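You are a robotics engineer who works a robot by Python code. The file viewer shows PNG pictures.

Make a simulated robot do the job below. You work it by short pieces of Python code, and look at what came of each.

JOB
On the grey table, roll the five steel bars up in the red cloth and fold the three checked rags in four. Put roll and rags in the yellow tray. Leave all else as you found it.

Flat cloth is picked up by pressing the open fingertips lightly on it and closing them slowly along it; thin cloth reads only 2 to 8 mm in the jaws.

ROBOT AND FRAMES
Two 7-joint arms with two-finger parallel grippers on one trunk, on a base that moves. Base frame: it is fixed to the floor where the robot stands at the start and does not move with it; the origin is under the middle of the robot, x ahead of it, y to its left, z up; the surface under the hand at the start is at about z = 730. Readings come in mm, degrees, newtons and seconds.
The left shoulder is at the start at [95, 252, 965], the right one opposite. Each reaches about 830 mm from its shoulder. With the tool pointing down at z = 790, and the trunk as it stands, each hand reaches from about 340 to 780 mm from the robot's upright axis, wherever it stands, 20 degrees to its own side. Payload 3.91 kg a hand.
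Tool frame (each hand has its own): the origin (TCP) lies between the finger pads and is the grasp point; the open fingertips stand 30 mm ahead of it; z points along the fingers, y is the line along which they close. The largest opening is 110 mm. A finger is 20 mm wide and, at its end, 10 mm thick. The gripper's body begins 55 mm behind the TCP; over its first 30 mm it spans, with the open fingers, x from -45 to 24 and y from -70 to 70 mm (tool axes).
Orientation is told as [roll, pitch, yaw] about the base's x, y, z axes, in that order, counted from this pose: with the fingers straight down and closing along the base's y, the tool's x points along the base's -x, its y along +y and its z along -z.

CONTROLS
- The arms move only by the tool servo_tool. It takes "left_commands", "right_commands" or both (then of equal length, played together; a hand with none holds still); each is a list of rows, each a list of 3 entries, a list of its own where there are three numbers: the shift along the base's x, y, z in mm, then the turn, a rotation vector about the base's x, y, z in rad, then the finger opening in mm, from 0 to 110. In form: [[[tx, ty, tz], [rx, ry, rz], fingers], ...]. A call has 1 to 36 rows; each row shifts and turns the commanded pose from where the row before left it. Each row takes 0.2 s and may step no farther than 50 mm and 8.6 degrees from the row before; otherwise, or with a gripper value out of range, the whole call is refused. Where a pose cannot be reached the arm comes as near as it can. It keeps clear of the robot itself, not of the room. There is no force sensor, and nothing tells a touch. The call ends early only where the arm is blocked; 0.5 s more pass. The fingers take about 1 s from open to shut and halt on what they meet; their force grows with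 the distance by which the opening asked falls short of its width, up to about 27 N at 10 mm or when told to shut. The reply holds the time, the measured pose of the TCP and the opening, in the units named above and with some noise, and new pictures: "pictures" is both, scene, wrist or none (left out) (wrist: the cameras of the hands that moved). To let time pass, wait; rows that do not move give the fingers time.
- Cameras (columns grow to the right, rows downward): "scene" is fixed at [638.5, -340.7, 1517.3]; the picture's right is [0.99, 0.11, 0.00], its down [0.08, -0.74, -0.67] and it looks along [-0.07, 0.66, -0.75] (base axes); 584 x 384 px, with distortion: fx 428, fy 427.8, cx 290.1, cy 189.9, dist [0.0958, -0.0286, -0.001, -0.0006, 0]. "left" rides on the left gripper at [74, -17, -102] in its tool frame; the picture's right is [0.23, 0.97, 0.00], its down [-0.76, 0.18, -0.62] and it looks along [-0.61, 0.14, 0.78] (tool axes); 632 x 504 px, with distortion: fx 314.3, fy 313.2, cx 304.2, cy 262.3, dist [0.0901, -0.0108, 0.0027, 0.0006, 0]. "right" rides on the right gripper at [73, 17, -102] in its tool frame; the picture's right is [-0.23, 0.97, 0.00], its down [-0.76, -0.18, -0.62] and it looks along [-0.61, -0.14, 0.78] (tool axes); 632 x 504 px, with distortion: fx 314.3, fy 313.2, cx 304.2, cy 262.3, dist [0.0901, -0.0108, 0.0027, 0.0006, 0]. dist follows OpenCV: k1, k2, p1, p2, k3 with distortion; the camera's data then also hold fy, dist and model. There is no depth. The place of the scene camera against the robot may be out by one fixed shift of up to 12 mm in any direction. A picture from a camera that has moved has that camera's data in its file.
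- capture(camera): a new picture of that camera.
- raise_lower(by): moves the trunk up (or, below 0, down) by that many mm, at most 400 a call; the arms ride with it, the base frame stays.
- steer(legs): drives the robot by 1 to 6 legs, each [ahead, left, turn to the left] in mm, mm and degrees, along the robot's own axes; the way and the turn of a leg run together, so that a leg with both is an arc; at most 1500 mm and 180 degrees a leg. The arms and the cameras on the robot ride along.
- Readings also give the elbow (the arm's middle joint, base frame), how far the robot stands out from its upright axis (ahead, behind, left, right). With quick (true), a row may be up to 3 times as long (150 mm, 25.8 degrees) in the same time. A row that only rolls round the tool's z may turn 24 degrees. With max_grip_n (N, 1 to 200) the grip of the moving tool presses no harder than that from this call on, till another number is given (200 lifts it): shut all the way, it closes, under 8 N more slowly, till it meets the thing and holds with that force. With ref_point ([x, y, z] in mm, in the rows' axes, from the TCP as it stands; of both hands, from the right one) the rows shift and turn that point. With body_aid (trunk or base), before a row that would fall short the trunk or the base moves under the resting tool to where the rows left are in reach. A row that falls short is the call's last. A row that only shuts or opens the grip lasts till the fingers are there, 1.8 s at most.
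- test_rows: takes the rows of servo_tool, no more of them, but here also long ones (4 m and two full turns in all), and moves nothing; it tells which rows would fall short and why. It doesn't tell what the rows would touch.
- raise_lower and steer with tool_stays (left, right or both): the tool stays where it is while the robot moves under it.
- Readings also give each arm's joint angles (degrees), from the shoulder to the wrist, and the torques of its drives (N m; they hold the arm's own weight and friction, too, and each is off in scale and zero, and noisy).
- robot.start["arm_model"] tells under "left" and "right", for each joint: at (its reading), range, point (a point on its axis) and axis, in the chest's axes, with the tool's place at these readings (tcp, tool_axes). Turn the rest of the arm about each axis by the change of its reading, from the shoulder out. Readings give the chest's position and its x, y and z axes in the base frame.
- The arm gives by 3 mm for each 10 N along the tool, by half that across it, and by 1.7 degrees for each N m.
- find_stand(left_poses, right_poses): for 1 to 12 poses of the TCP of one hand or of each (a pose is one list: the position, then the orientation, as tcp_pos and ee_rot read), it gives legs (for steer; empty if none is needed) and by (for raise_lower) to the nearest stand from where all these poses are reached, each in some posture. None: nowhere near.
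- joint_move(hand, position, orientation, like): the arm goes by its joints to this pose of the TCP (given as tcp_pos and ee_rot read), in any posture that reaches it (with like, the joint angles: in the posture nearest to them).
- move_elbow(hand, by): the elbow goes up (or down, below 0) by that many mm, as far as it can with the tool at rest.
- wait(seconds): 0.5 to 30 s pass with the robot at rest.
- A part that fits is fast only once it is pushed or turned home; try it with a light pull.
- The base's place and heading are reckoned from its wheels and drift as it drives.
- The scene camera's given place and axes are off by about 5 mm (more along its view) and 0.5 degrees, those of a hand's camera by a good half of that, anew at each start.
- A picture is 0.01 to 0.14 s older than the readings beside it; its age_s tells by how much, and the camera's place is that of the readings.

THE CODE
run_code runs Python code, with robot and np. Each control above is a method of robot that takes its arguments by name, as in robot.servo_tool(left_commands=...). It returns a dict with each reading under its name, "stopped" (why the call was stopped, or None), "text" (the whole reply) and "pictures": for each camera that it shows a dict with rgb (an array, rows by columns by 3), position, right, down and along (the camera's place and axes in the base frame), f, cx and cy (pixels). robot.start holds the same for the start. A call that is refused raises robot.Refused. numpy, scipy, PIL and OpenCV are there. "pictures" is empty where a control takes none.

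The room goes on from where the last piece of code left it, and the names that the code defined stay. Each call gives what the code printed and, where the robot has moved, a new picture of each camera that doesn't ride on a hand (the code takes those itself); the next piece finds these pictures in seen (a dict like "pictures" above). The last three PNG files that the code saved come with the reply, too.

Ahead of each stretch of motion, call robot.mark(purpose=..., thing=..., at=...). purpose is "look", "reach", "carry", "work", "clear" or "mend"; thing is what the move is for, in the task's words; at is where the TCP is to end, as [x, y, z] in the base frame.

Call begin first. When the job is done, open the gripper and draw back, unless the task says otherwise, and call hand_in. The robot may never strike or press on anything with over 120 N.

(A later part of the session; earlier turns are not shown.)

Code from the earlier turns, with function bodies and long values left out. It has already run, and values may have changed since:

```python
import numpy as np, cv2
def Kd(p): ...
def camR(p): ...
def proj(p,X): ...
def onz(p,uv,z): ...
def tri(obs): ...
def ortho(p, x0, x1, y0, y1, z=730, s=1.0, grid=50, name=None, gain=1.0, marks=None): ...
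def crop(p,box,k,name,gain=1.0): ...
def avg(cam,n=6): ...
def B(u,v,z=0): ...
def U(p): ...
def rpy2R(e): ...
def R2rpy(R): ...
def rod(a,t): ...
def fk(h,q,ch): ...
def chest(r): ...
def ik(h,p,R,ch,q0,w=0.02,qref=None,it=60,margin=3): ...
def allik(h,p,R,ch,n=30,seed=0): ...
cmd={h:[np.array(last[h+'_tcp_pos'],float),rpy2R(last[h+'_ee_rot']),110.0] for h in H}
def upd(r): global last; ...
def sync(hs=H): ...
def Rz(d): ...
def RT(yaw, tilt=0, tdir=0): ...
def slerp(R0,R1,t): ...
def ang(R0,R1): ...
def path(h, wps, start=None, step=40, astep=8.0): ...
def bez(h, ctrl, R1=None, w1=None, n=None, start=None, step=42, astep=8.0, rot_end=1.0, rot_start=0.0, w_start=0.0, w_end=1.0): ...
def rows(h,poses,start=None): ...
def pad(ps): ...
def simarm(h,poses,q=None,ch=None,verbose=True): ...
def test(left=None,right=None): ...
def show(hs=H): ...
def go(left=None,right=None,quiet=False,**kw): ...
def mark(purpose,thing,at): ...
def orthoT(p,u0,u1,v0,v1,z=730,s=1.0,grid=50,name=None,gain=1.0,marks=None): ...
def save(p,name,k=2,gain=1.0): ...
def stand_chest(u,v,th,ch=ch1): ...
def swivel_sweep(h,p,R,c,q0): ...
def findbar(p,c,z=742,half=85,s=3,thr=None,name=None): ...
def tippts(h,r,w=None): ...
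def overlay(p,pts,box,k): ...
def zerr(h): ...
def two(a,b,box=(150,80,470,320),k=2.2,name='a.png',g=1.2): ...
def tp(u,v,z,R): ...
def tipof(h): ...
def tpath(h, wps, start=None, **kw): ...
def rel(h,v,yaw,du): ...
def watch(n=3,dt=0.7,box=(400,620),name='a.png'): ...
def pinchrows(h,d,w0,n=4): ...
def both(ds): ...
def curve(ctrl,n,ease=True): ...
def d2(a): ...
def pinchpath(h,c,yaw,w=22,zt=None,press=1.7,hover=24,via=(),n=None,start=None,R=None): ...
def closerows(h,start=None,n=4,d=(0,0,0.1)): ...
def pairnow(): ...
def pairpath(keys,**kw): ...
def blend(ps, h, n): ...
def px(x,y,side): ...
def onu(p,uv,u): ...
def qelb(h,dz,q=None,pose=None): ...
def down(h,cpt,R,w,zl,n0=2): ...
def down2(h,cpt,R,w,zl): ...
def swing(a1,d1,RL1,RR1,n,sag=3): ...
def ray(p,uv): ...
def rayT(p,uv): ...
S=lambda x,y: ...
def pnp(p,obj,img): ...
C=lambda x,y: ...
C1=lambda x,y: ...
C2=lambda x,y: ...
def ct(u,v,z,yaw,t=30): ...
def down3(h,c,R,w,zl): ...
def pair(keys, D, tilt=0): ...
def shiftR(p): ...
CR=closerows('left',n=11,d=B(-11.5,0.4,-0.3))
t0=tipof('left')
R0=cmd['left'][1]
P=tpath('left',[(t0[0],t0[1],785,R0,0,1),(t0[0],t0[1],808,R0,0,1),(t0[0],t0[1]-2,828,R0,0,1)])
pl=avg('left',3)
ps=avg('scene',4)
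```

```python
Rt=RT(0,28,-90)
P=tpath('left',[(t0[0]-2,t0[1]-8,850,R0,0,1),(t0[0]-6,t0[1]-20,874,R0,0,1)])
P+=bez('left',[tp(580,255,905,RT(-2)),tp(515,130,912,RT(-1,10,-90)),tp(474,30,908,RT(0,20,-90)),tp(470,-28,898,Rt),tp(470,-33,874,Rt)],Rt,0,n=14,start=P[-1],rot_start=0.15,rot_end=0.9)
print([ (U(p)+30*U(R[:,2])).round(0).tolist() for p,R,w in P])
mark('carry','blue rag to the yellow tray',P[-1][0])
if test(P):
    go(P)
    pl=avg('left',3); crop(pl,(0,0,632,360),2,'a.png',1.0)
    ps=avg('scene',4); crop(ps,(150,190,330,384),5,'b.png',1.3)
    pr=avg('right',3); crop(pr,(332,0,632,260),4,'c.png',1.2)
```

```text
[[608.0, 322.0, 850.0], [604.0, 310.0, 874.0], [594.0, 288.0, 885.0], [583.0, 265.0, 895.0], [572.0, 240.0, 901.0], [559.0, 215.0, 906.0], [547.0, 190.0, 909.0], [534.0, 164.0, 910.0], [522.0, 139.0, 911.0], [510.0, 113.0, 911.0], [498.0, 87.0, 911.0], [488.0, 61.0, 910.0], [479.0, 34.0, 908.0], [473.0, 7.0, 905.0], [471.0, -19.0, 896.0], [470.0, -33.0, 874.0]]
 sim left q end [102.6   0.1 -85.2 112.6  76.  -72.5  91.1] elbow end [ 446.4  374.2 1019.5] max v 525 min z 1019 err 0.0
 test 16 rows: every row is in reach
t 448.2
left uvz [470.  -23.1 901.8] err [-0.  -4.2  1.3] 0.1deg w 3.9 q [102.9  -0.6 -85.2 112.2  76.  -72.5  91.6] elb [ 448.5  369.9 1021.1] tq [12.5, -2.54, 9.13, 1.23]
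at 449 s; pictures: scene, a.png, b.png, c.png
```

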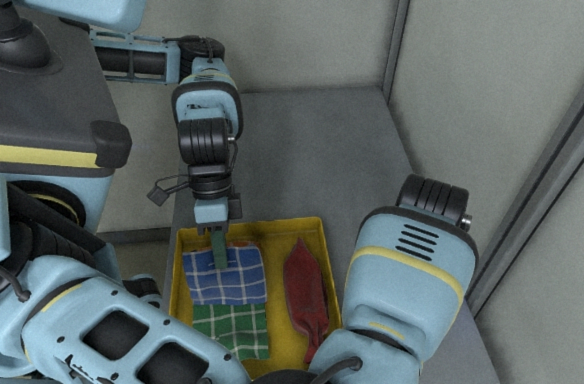

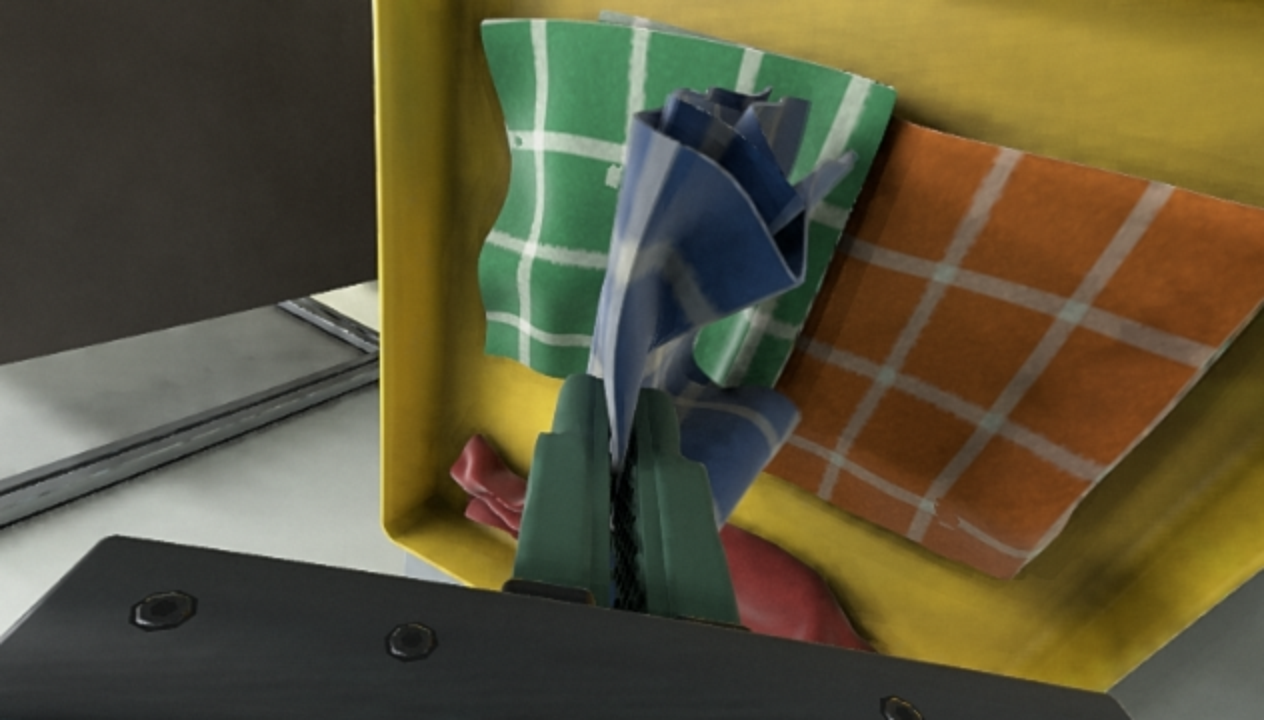

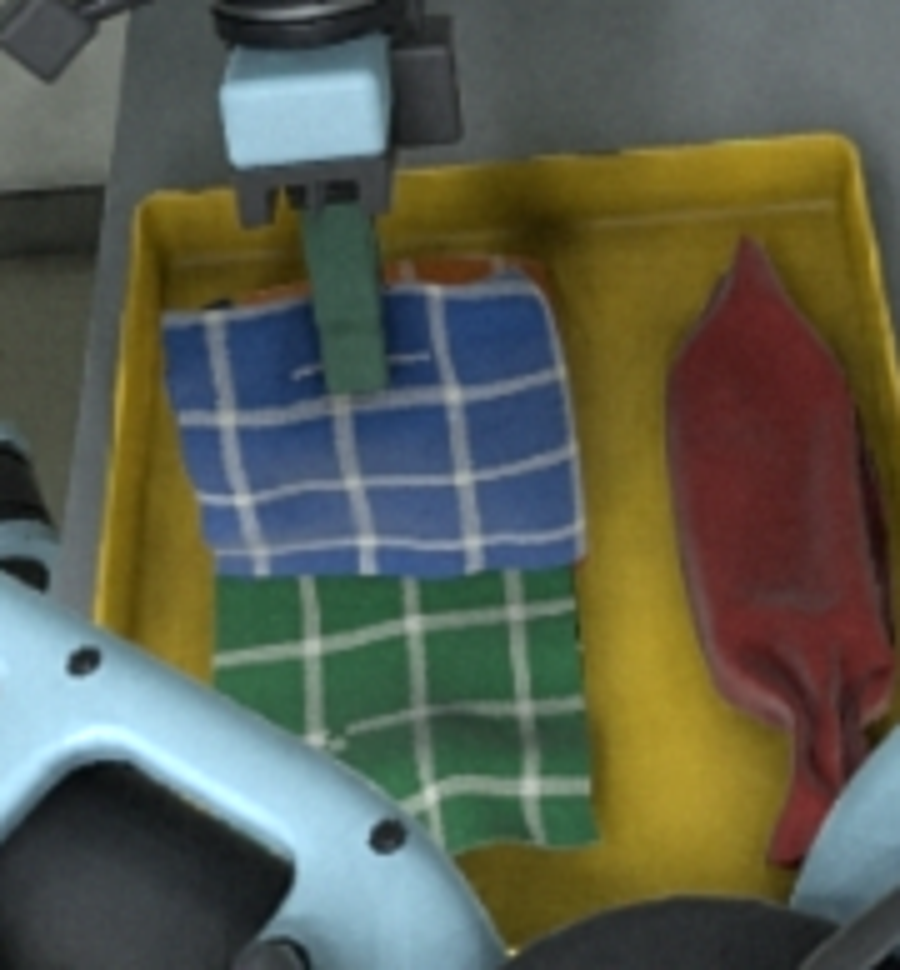

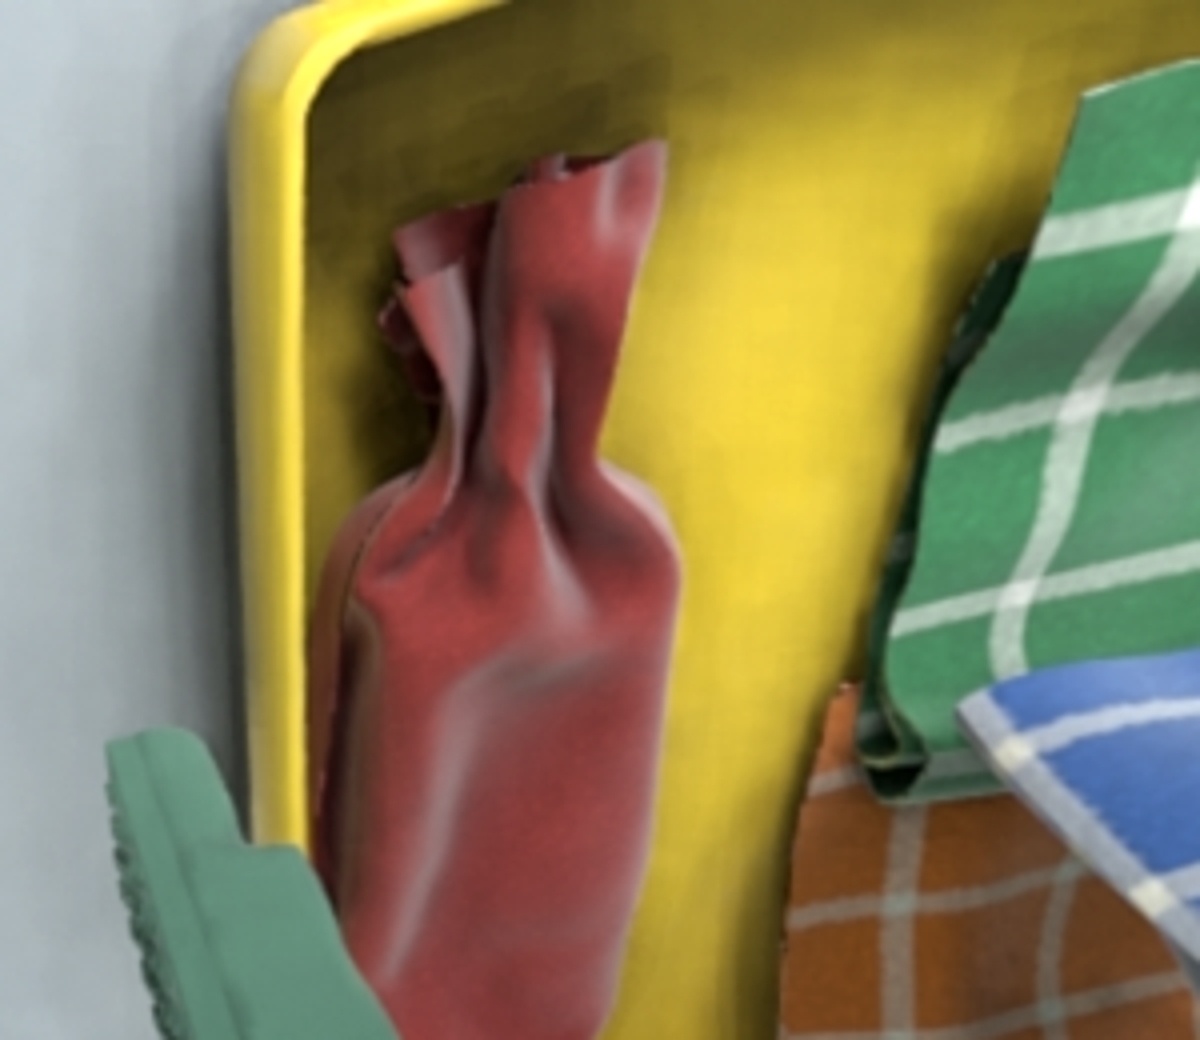

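```python
def shiftS(p):
    q=dict(p); q['position']=np.array(p['position'])+B(3,12,0); return q
prs=shiftR(pr); pss=shiftS(ps)
X,res=tri([(pss,(267,302)),(prs,(571.5,177.5))]); print('blue far corner',U(X),res)
X,res=tri([(pl,(776/2,388/2)),(prs,(332+885/4,800/4))]); print('green fold far end',U(X),res)
for nm,uv in (('flare near',(425,77)),('flare far',(400,205)),('ends near',(360,45))):
    o,d=rayT(pl,uv); print(nm,[(o+d*(z-o[2])/d[2]).round(0).tolist() for z in (775,790,805)])
orthoT(pl,370,690,-200,150,z=742,s=3,name='a.png',gain=1.1)
```

```text
blue far corner [553.7 -77.6 806.8] [0.7756941082717415, 0.775694108271646]
green fold far end [505.4 -14.5 732.8] [7.798601113197802, 7.79860111319789]
flare near [[412.0, -24.0, 775.0], [411.0, -22.0, 790.0], [410.0, -20.0, 805.0]]
flare far [[488.0, -5.0, 775.0], [482.0, -4.0, 790.0], [476.0, -3.0, 805.0]]
ends near [[407.0, -68.0, 775.0], [406.0, -63.0, 790.0], [406.0, -58.0, 805.0]]
at 449 s; pictures: a.png
```

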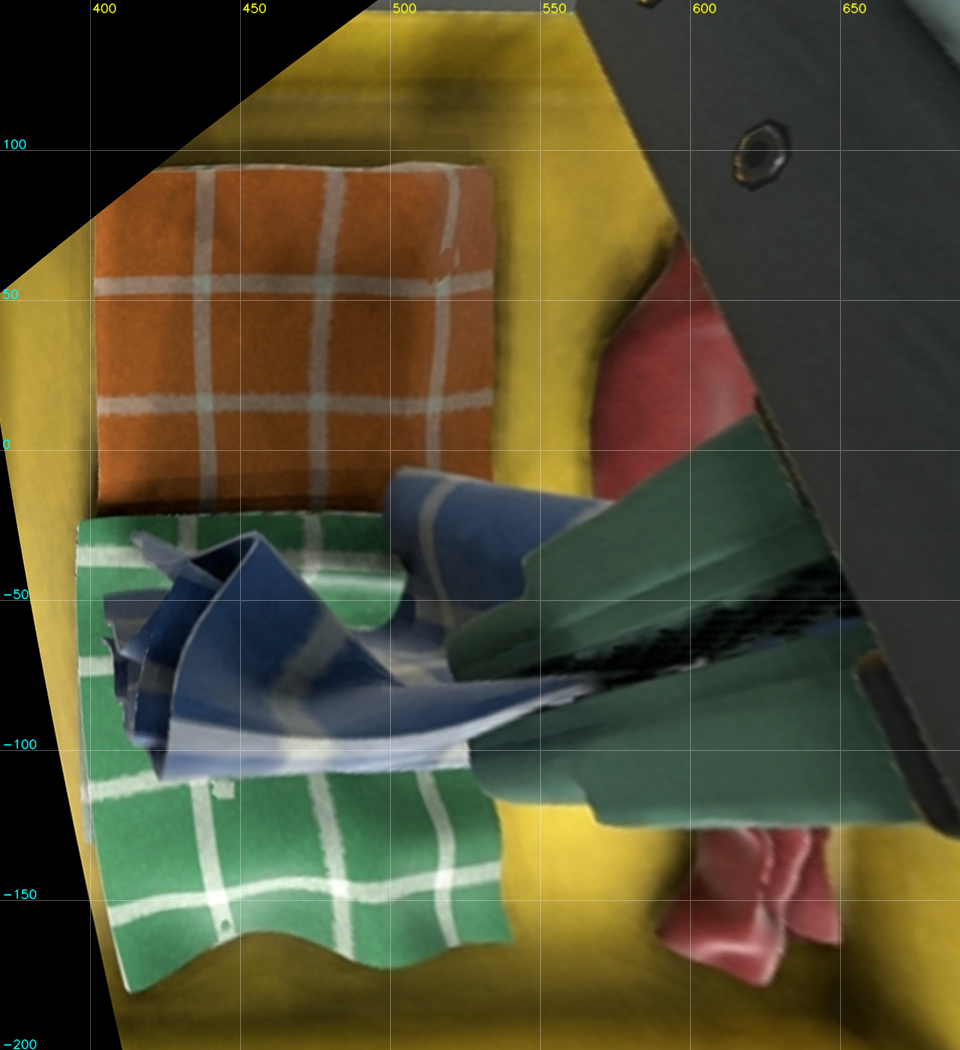

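```python
ks2=[(474,-32,872,35),(478,-31,869,42),(482,-30,866,49),(485,-29,863,55)]
P=[(tp(u,v,z,RT(0,t,-90)),RT(0,t,-90),0) for u,v,z,t in ks2]
if test(P):
    go(P); upd(robot.wait(seconds=0.5))
    pl=avg('left',3); crop(pl,(150,0,550,300),3,'a.png',1.2)
    ps=avg('scene',4); crop(ps,(150,190,330,384),5,'b.png',1.3)
    pr=avg('right',3); crop(pr,(432,60,632,320),4,'c.png',1.2)
```

```text
sim left q end [ 86.9  14.1 -81.6 114.5  77.  -49.1  71. ] elbow end [383.2 438.3 938.8] max v 438 min z 939 err 0.0
 test 4 rows: every row is in reach
t 450.1
left uvz [485.7  -7.7 881.5] err [ 0.7 -3.3  1.3] 0.5deg w 3.9 q [ 86.6  13.5 -81.2 114.5  75.8 -49.7  72.1] elb [384.9 434.5 937. ] tq [12.93, -3.61, 7.89, 3.48]
at 451 s; pictures: scene, a.png, b.png, c.png
```

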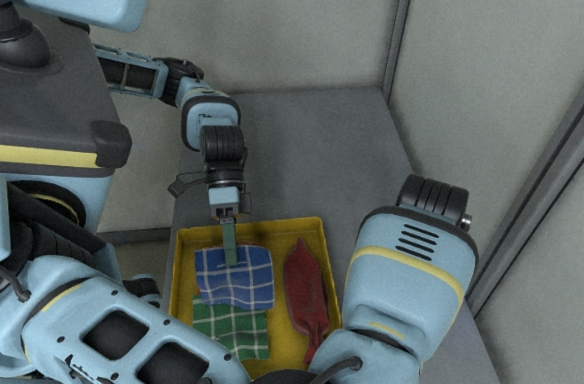

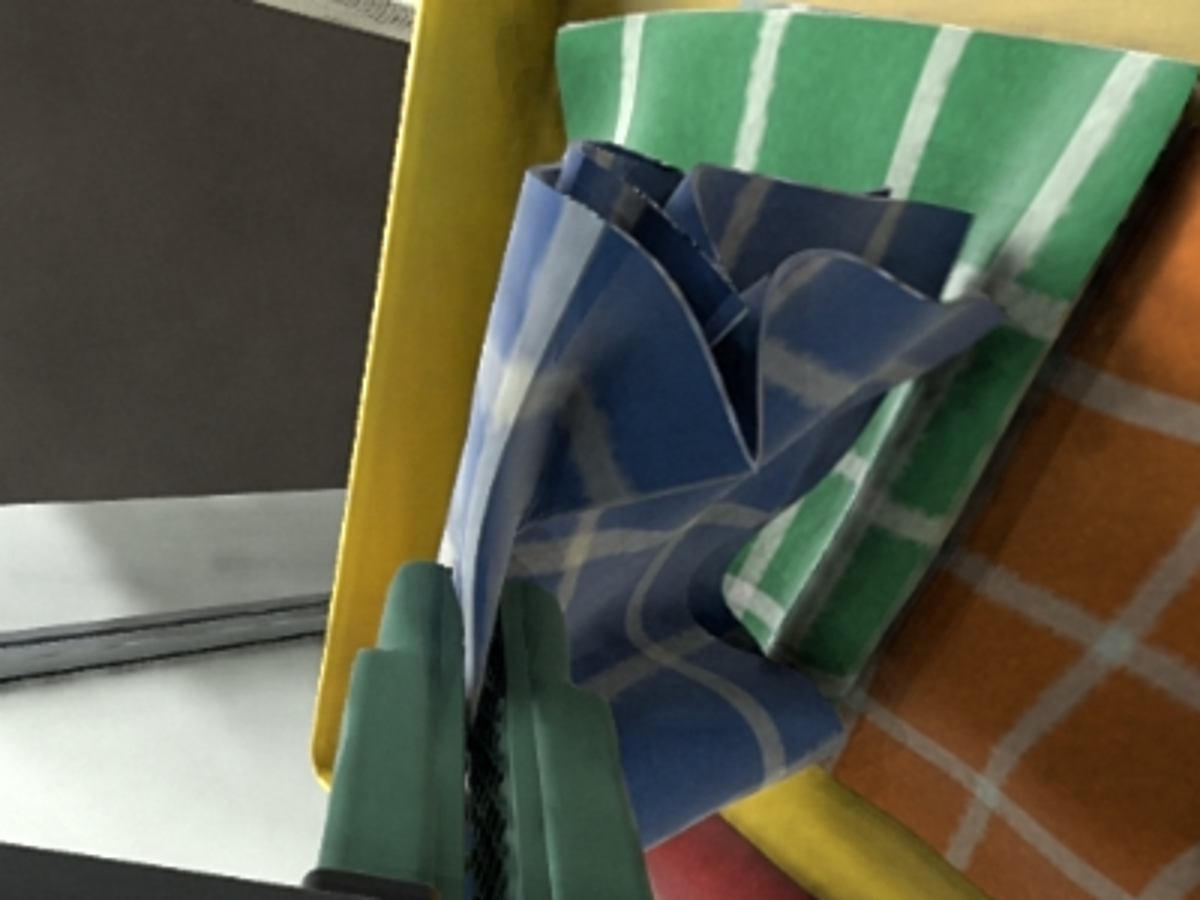

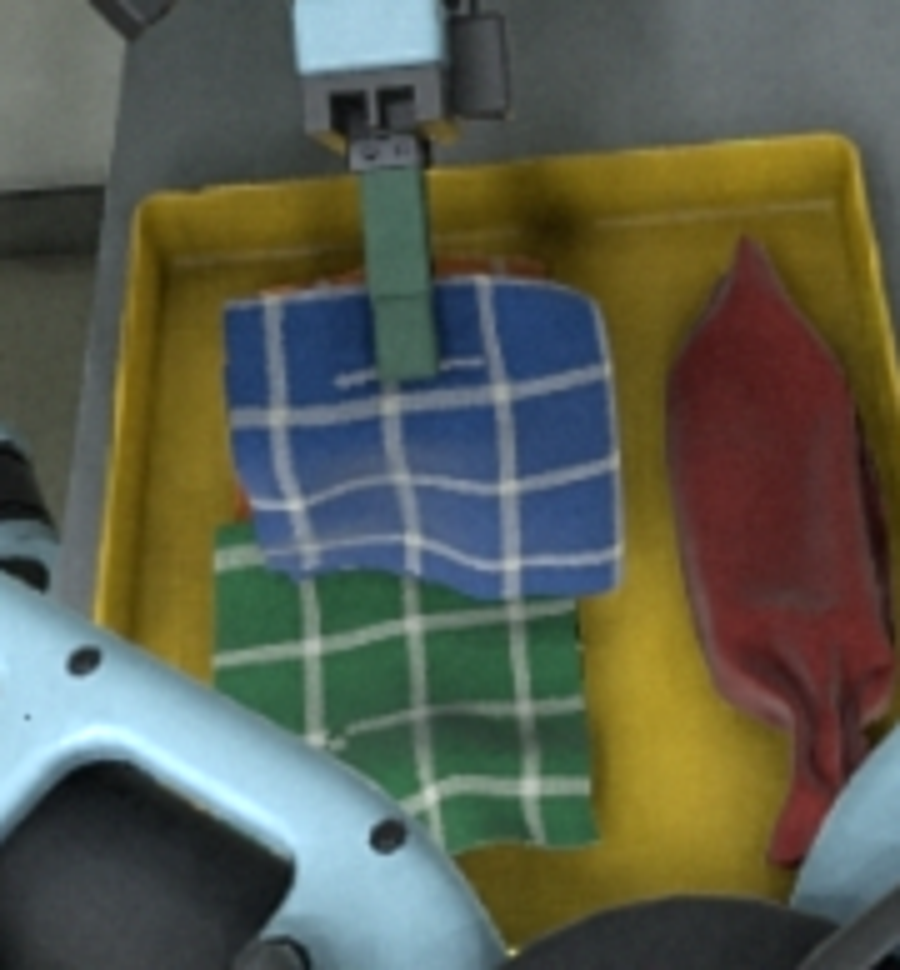

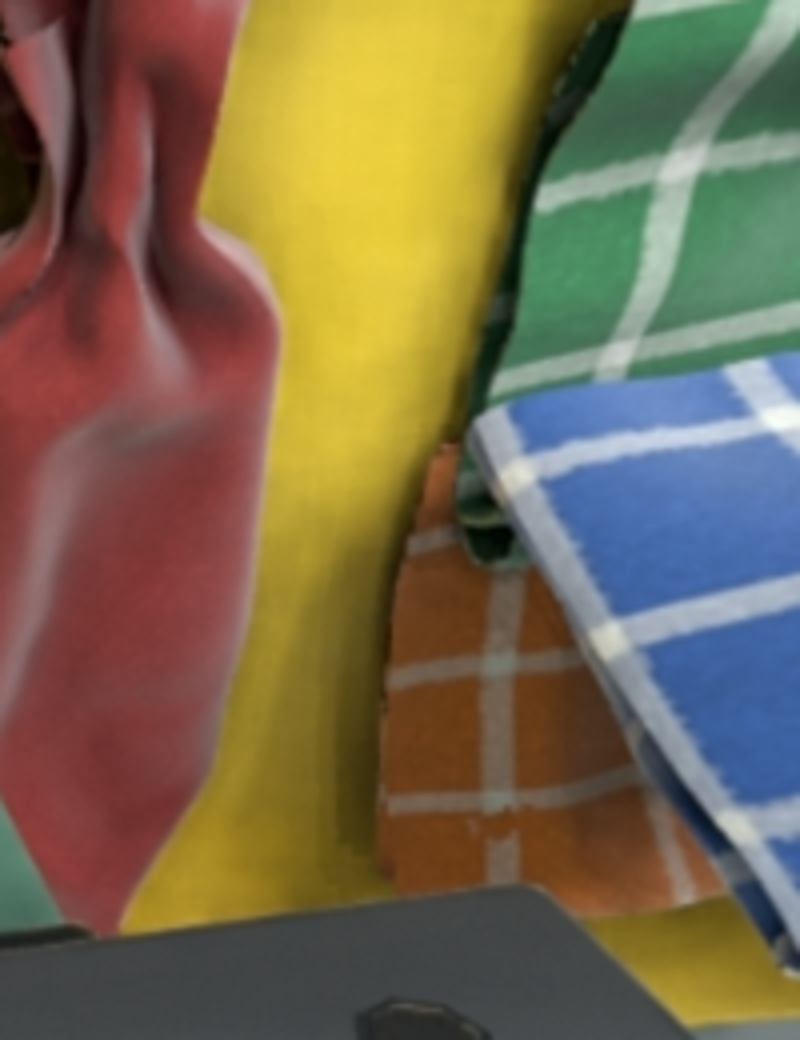

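```python
for nm,uv in (('near corner outer',(1000,315)),('near corner inner',(970,212)),('near corner -v leaf',(888,190)),('mid',(725,590)),('mid2',(770,655)),('far corner',(845,730)),('pleat lobe',(755,465))):
    o,d=rayT(pl,(uv[0]/3+150,uv[1]/3)); print(nm,[(o+d*(z-o[2])/d[2]).round(0).tolist() for z in (760,775,790,805,840)])
print(o)
```

```text
near corner outer [[431.0, -30.0, 760.0], [430.0, -23.0, 775.0], [428.0, -16.0, 790.0], [427.0, -8.0, 805.0], [423.0, 9.0, 840.0]]
near corner inner [[419.0, -45.0, 760.0], [418.0, -37.0, 775.0], [418.0, -28.0, 790.0], [417.0, -20.0, 805.0], [416.0, 0.0, 840.0]]
near corner -v leaf [[420.0, -63.0, 760.0], [419.0, -53.0, 775.0], [418.0, -43.0, 790.0], [418.0, -33.0, 805.0], [416.0, -10.0, 840.0]]
mid [[502.0, -58.0, 760.0], [495.0, -49.0, 775.0], [488.0, -39.0, 790.0], [481.0, -30.0, 805.0], [464.0, -7.0, 840.0]]
mid2 [[509.0, -39.0, 760.0], [501.0, -31.0, 775.0], [494.0, -23.0, 790.0], [486.0, -15.0, 805.0], [469.0, 4.0, 840.0]]
far corner [[513.0, -14.0, 760.0], [505.0, -8.0, 775.0], [498.0, -2.0, 790.0], [490.0, 4.0, 805.0], [471.0, 19.0, 840.0]]
pleat lobe [[473.0, -65.0, 760.0], [469.0, -55.0, 775.0], [464.0, -45.0, 790.0], [459.0, -35.0, 805.0], [448.0, -11.0, 840.0]]
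[410.4  65.6 955.2]
at 451 s; pictures: none, as the robot has not moved
```

```python
ks2=[(498,-28,858,55),(506,-26,846,54),(504,-23,834,52),(495,-17,824,50),(484,-8,818,48),(474,5,814,45),(468,20,810,42)]
P=[(tp(u,v,z,RT(0,t,-90)),RT(0,t,-90),0) for u,v,z,t in ks2]
mark('carry','blue rag into the yellow tray',tp(469,66,768,RT(0,32,-90)))
if test(P):
    go(P)
    pl=avg('left',3); crop(pl,(150,0,550,300),3,'a.png',1.3)
    ps=avg('scene',4); crop(ps,(150,190,330,384),5,'b.png',1.3)
    pr=avg('right',3); crop(pr,(482,100,632,320),5,'c.png',1.3)
```

```text
sim left q end [ 88.8  18.3 -86.7 117.9  71.6 -56.5  75. ] elbow end [375.5 460.6 948.1] max v 461 min z 936 err 0.0
 test 7 rows: every row is in reach
t 452.8
left uvz [467.9  36.  833.5] err [-0.1 -4.1  1.2] 0.3deg w 3.9 q [ 88.7  17.7 -86.5 117.8  71.3 -56.5  75.6] elb [377.  457.4 946.8] tq [12.3, -2.4, 8.11, 3.62]
at 453 s; pictures: scene, a.png, b.png, c.png
```

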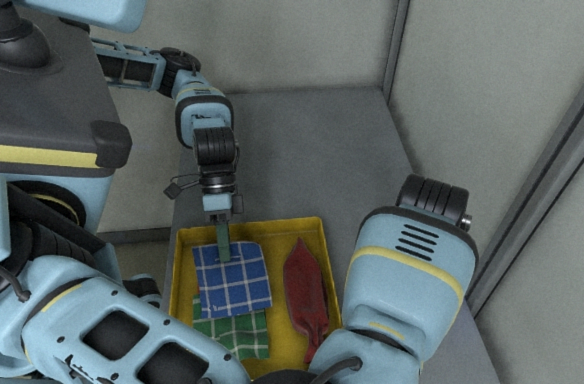

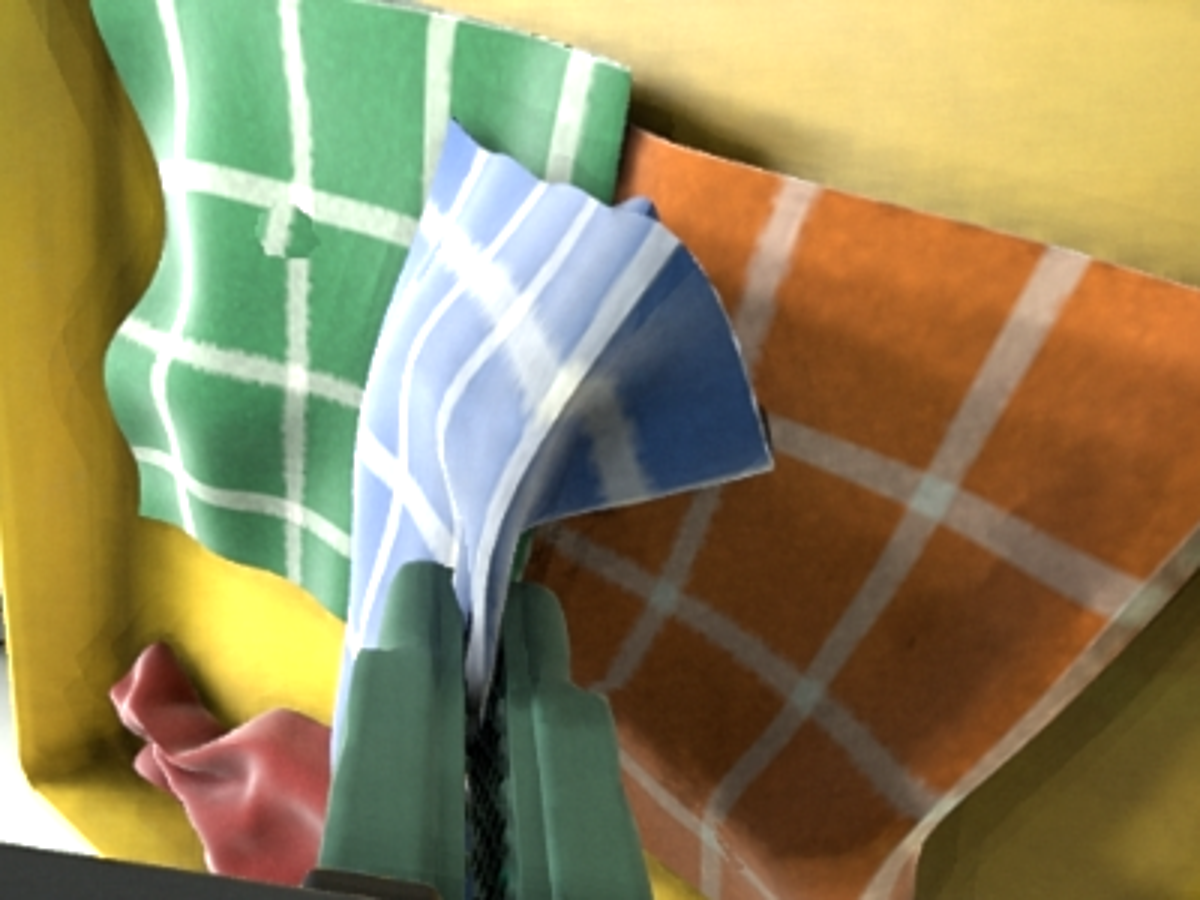

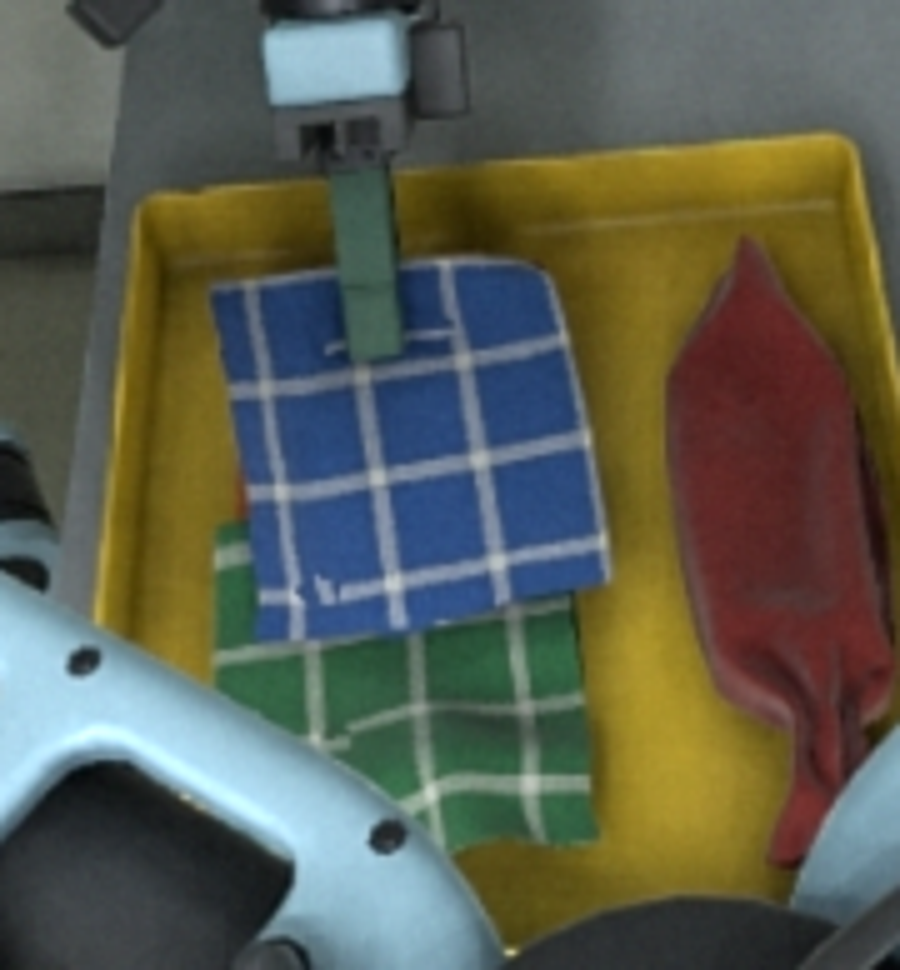

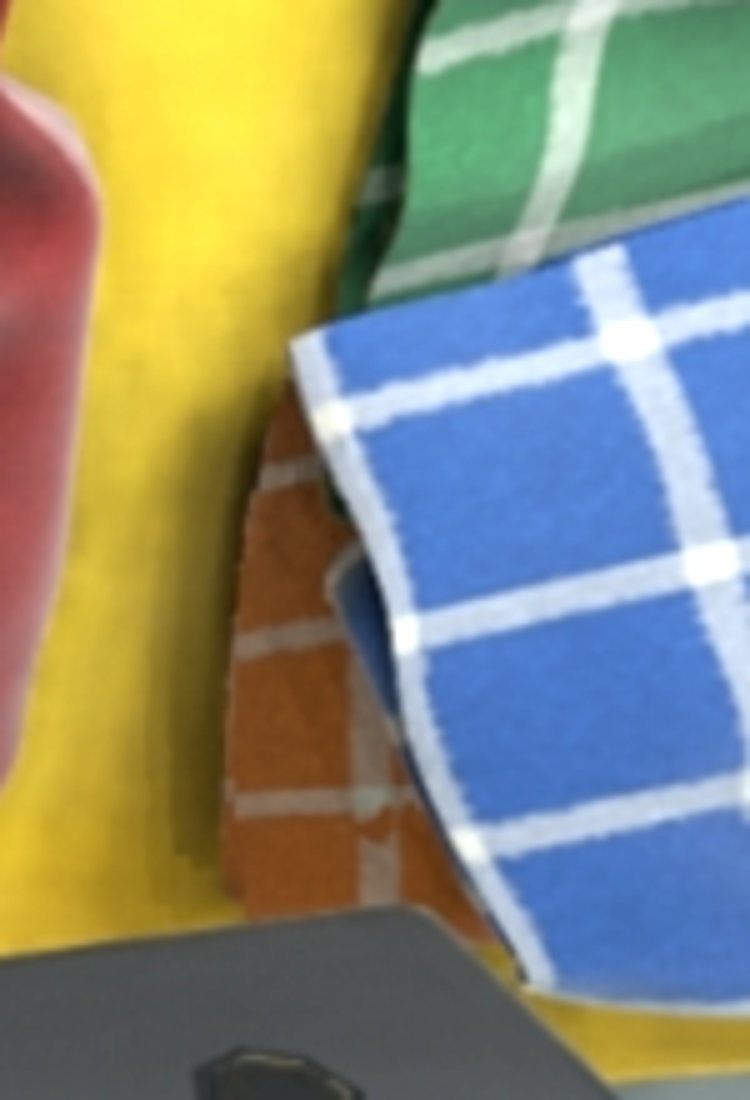

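```python
ks2=[(467,34,803,40),(466,48,793,37),(466,60,781,35),(466,67,772,34),(466,69,768,34)]
P=[(tp(u,v,z,RT(2,t,-90)),RT(2,t,-90),0) for u,v,z,t in ks2]
if test(P):
    go(P)
    pl=avg('left',3); crop(pl,(100,0,600,330),2.4,'a.png',1.2)
    ps=avg('scene',4); crop(ps,(150,190,330,384),5,'b.png',1.3)
    pr=avg('right',3); crop(pr,(482,100,632,320),5,'c.png',1.3)
```

```text
sim left q end [ 89.1  22.8 -90.  118.   69.8 -59.9  74.7] elbow end [361.5 482.5 951.5] max v 482 min z 950 err 0.0
 test 5 rows: every row is in reach
t 454.2
left uvz [466.   82.4 793.9] err [-0.  -3.4  1. ] 0.1deg w 3.9 q [ 89.6  22.3 -90.4 117.9  69.8 -59.5  75.2] elb [364.1 480.3 952. ] tq [11.78, -2.19, 7.68, 3.28]
at 454 s; pictures: scene, a.png, b.png, c.png
```

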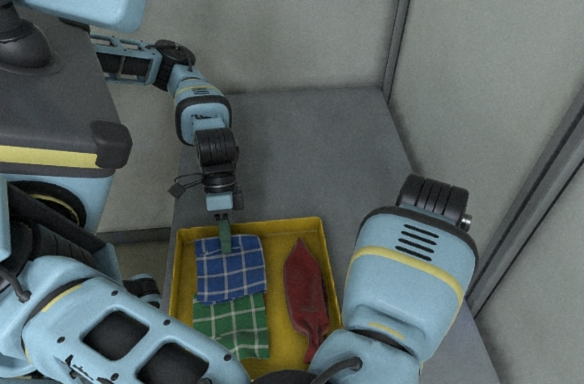

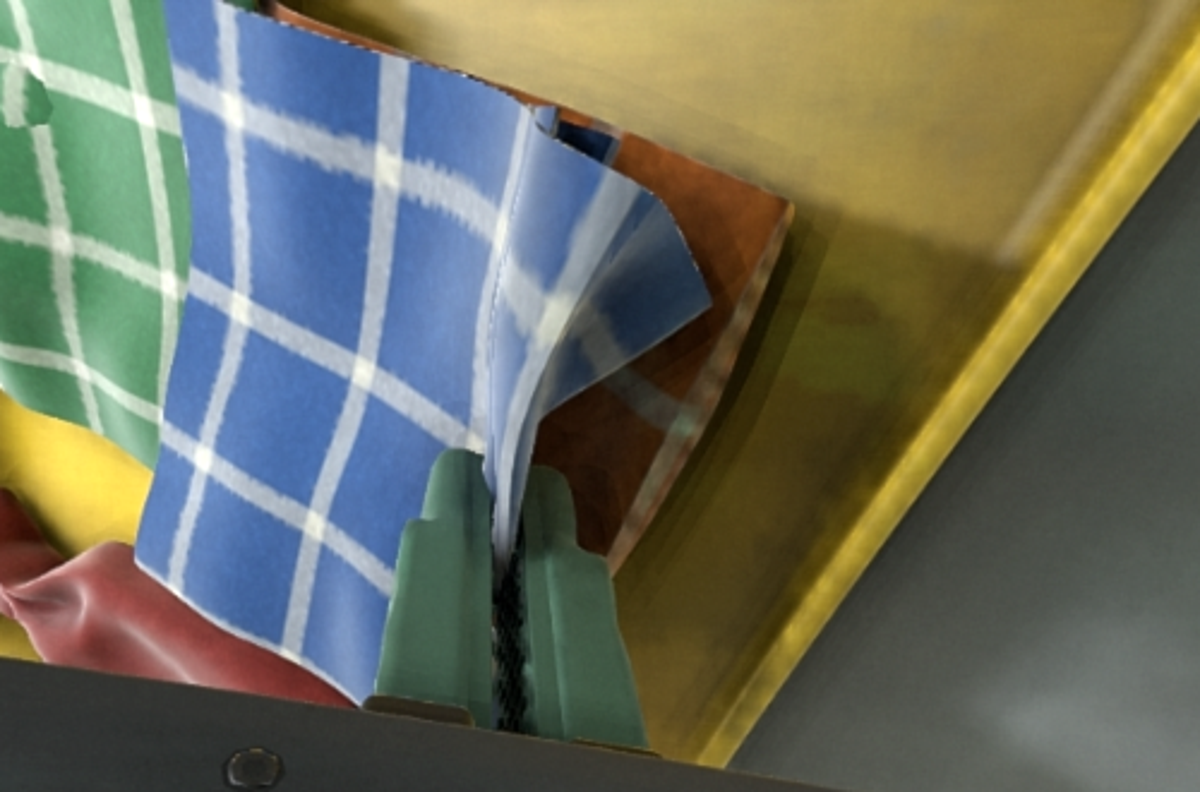

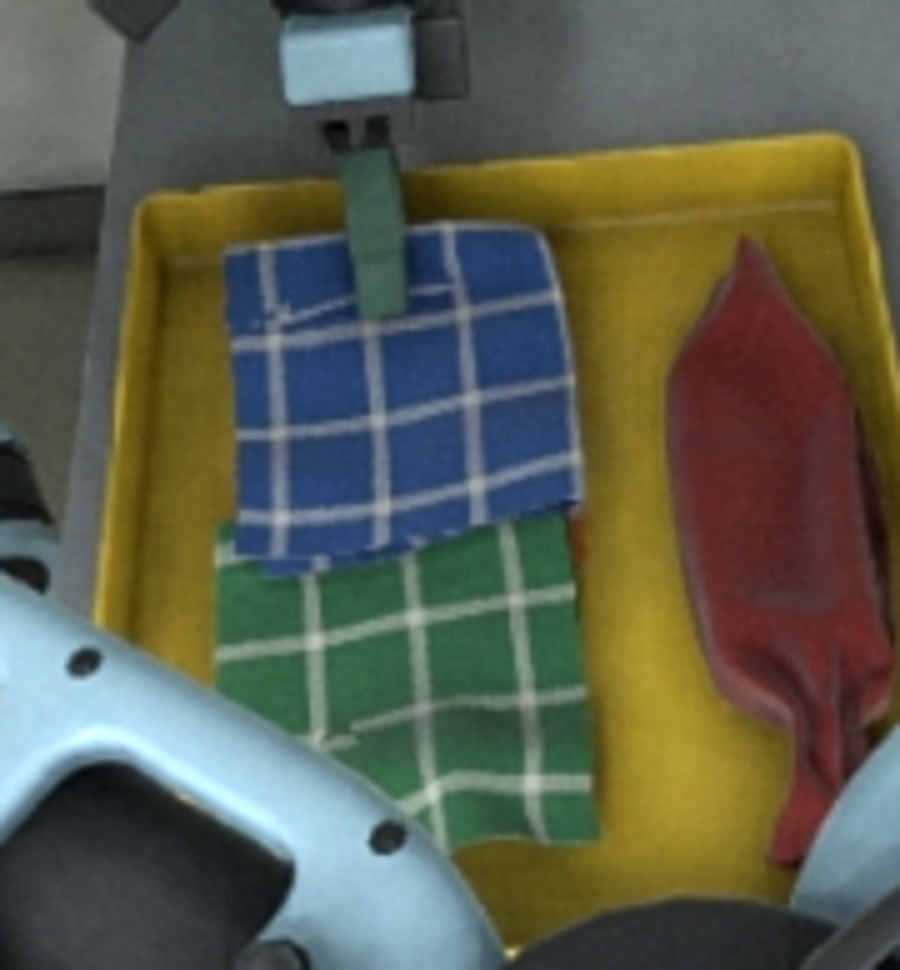

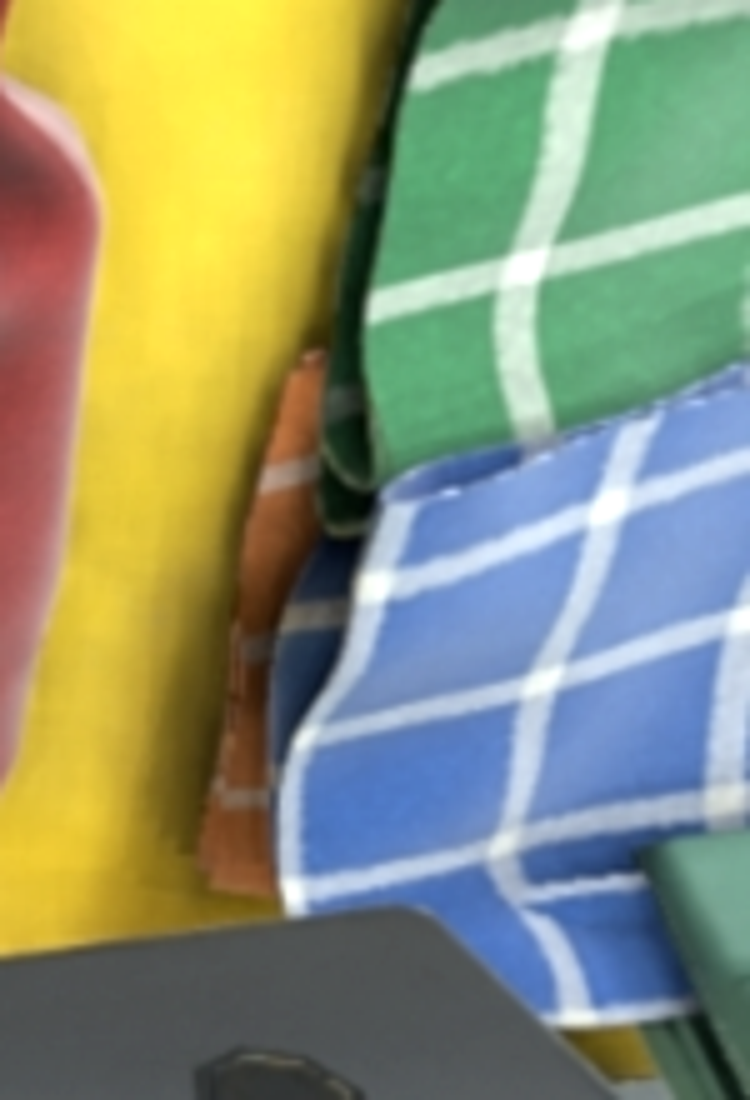

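```python
print(U(onz(pl,(387.5,316.7),776)),U(onz(pl,(600,16.7),776)))
ks3=[(69,769,34,18),(70,771,35,31),(75,778,37,35),(84,788,38,36),(96,803,38,36),(112,826,36,38),(130,858,32,42),(142,890,28,46)]
P=[(tp(466,v,z,RT(2,t,-90)),RT(2,t,-90),w) for v,z,t,w in ks3]
mark('clear','blue rag',P[-1][0])
if test(P):
    go(P)
    pl=avg('left',3); crop(pl,(0,0,632,360),2,'a.png',1.1)
    ps=avg('scene',5); crop(ps,(150,190,330,384),5,'b.png',1.3)
    pr=avg('right',3); crop(pr,(482,100,632,320),5,'c.png',1.3)
```

```text
[485.7 122.8 776. ] [379.7 124.4 776. ]
 sim left q end [105.   31.4 -80.7 127.9  88.8 -71.7  76.8] elbow end [ 360.8  532.4 1041.8] max v 532 min z 953 err 0.1
 test 8 rows: every row is in reach
t 456.4
left uvz [466.  151.9 917.8] err [-0.  -4.2  1.3] 0.3deg w 46.2 q [104.7  30.8 -80.4 127.8  88.4 -71.8  77.5] elb [ 362.8  529.5 1040.9] tq [12.61, 0.41, 7.9, 1.12]
at 456 s; pictures: scene, a.png, b.png, c.png
```

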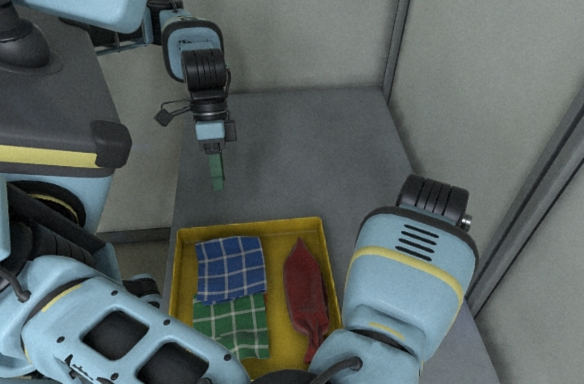

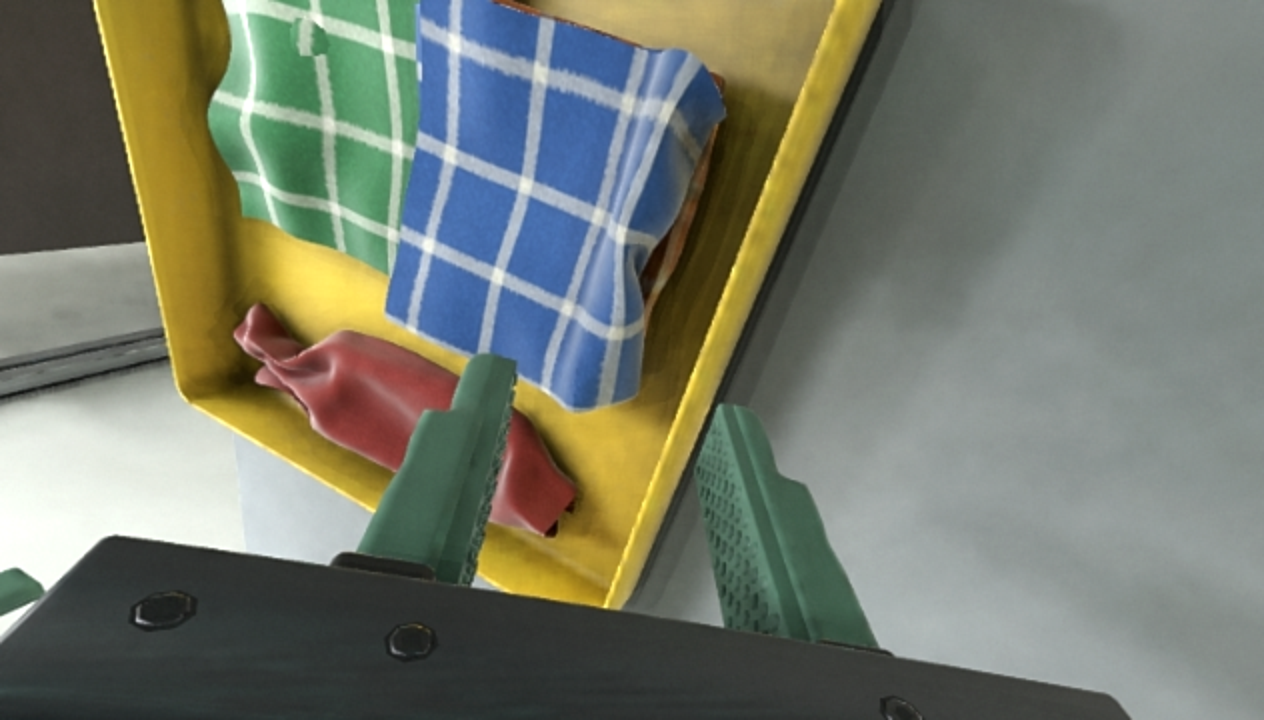

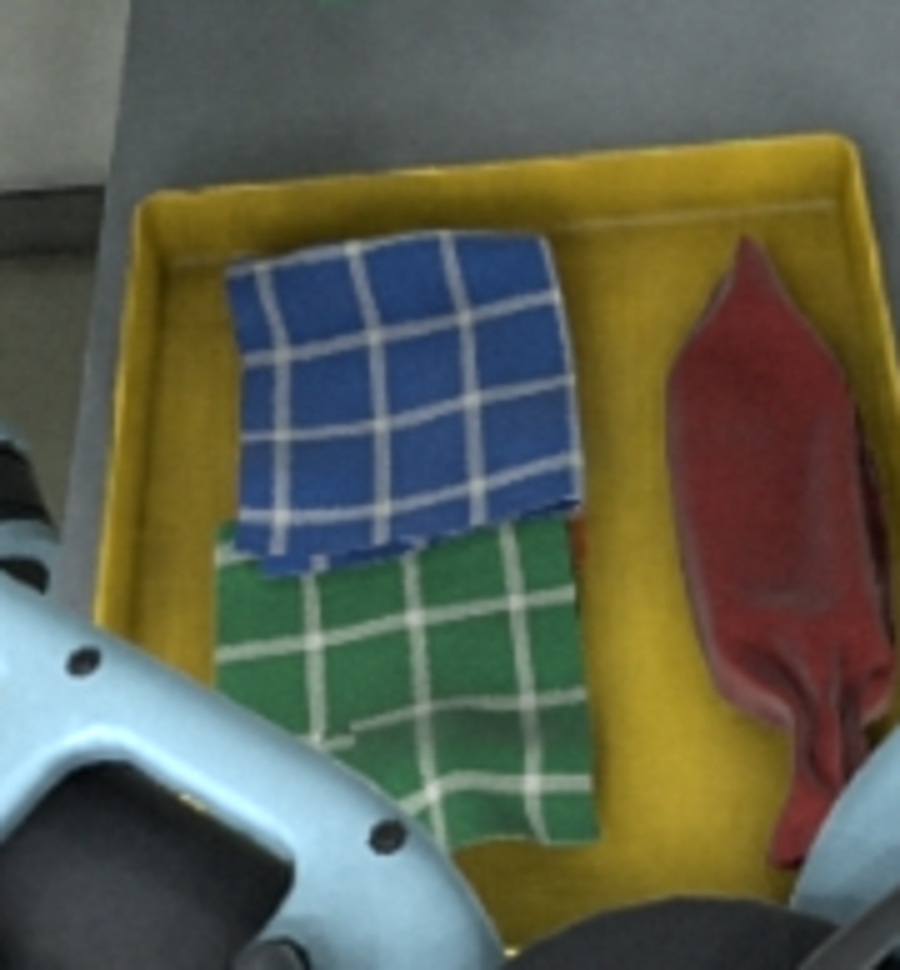

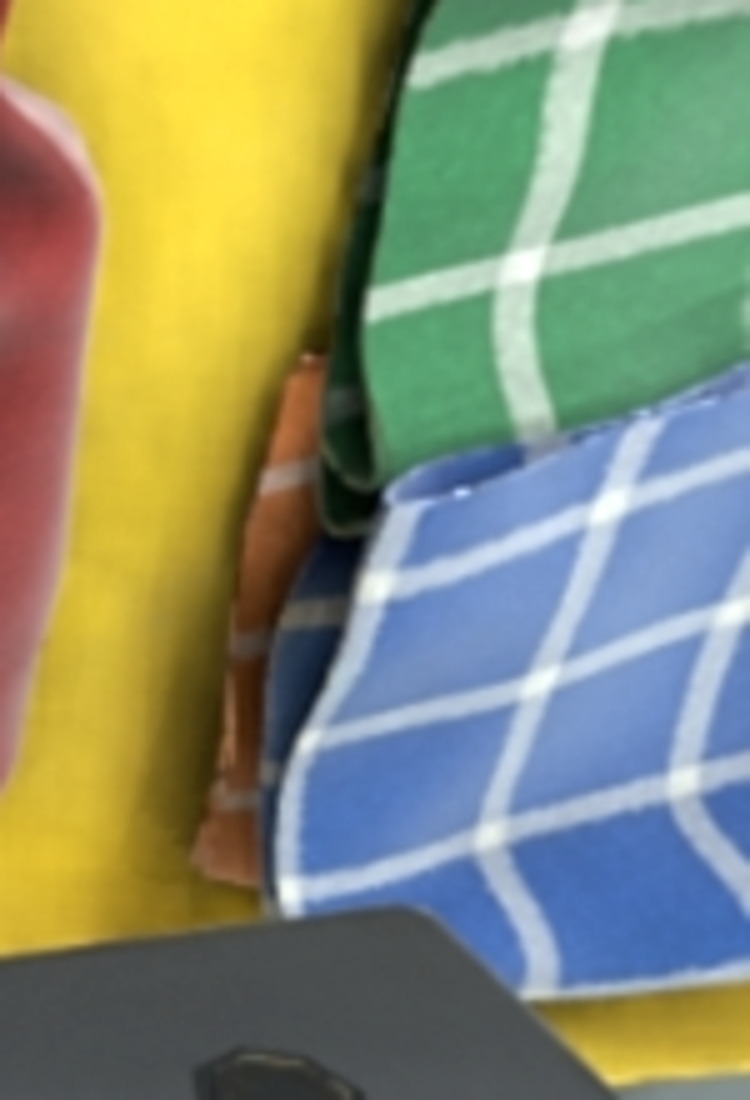

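```python
pss=shiftS(ps)
S=lambda x,y:(150+x/5,190+y/5)
for nm,a,b in (('fold far',(604,402),(545,238)),('fold l3',(621,333),(447,233)),('fold l2',(622,235),(353,246)),('fold l1',(665,115),(262,265)),('l5 x3',(570,309),(465,317)),('l5 x2',(603,216),(376,337)),('l5 x1',(627,103),(280,353)),('l6 x2',(526,187),(382,425)),('l7 x2',(450,156),(383,503)),('l7x1',(457,45),(281,517))):
    X,res=tri([(pl,(a[0]/2,a[1]/2)),(pss,S(*b))]); print(nm,U(X).round(0),round(res[0],1))
crop(pl,(260,0,400,220),5,'a.png',1.2)
```

```text
fold far [536.  89. 764.] 8.1
fold l3 [497.  90. 774.] 6.3
fold l2 [459.  82. 782.] 5.8
fold l1 [420.  83. 774.] 5.6
l5 x3 [503.  57. 759.] 6.2
l5 x2 [464.  58. 749.] 6.7
l5 x1 [424.  56. 748.] 6.5
l6 x2 [467.  17. 747.] 6.8
l7 x2 [468. -21. 752.] 7.3
l7x1 [428. -22. 752.] 7.0
at 456 s; pictures: a.png
```

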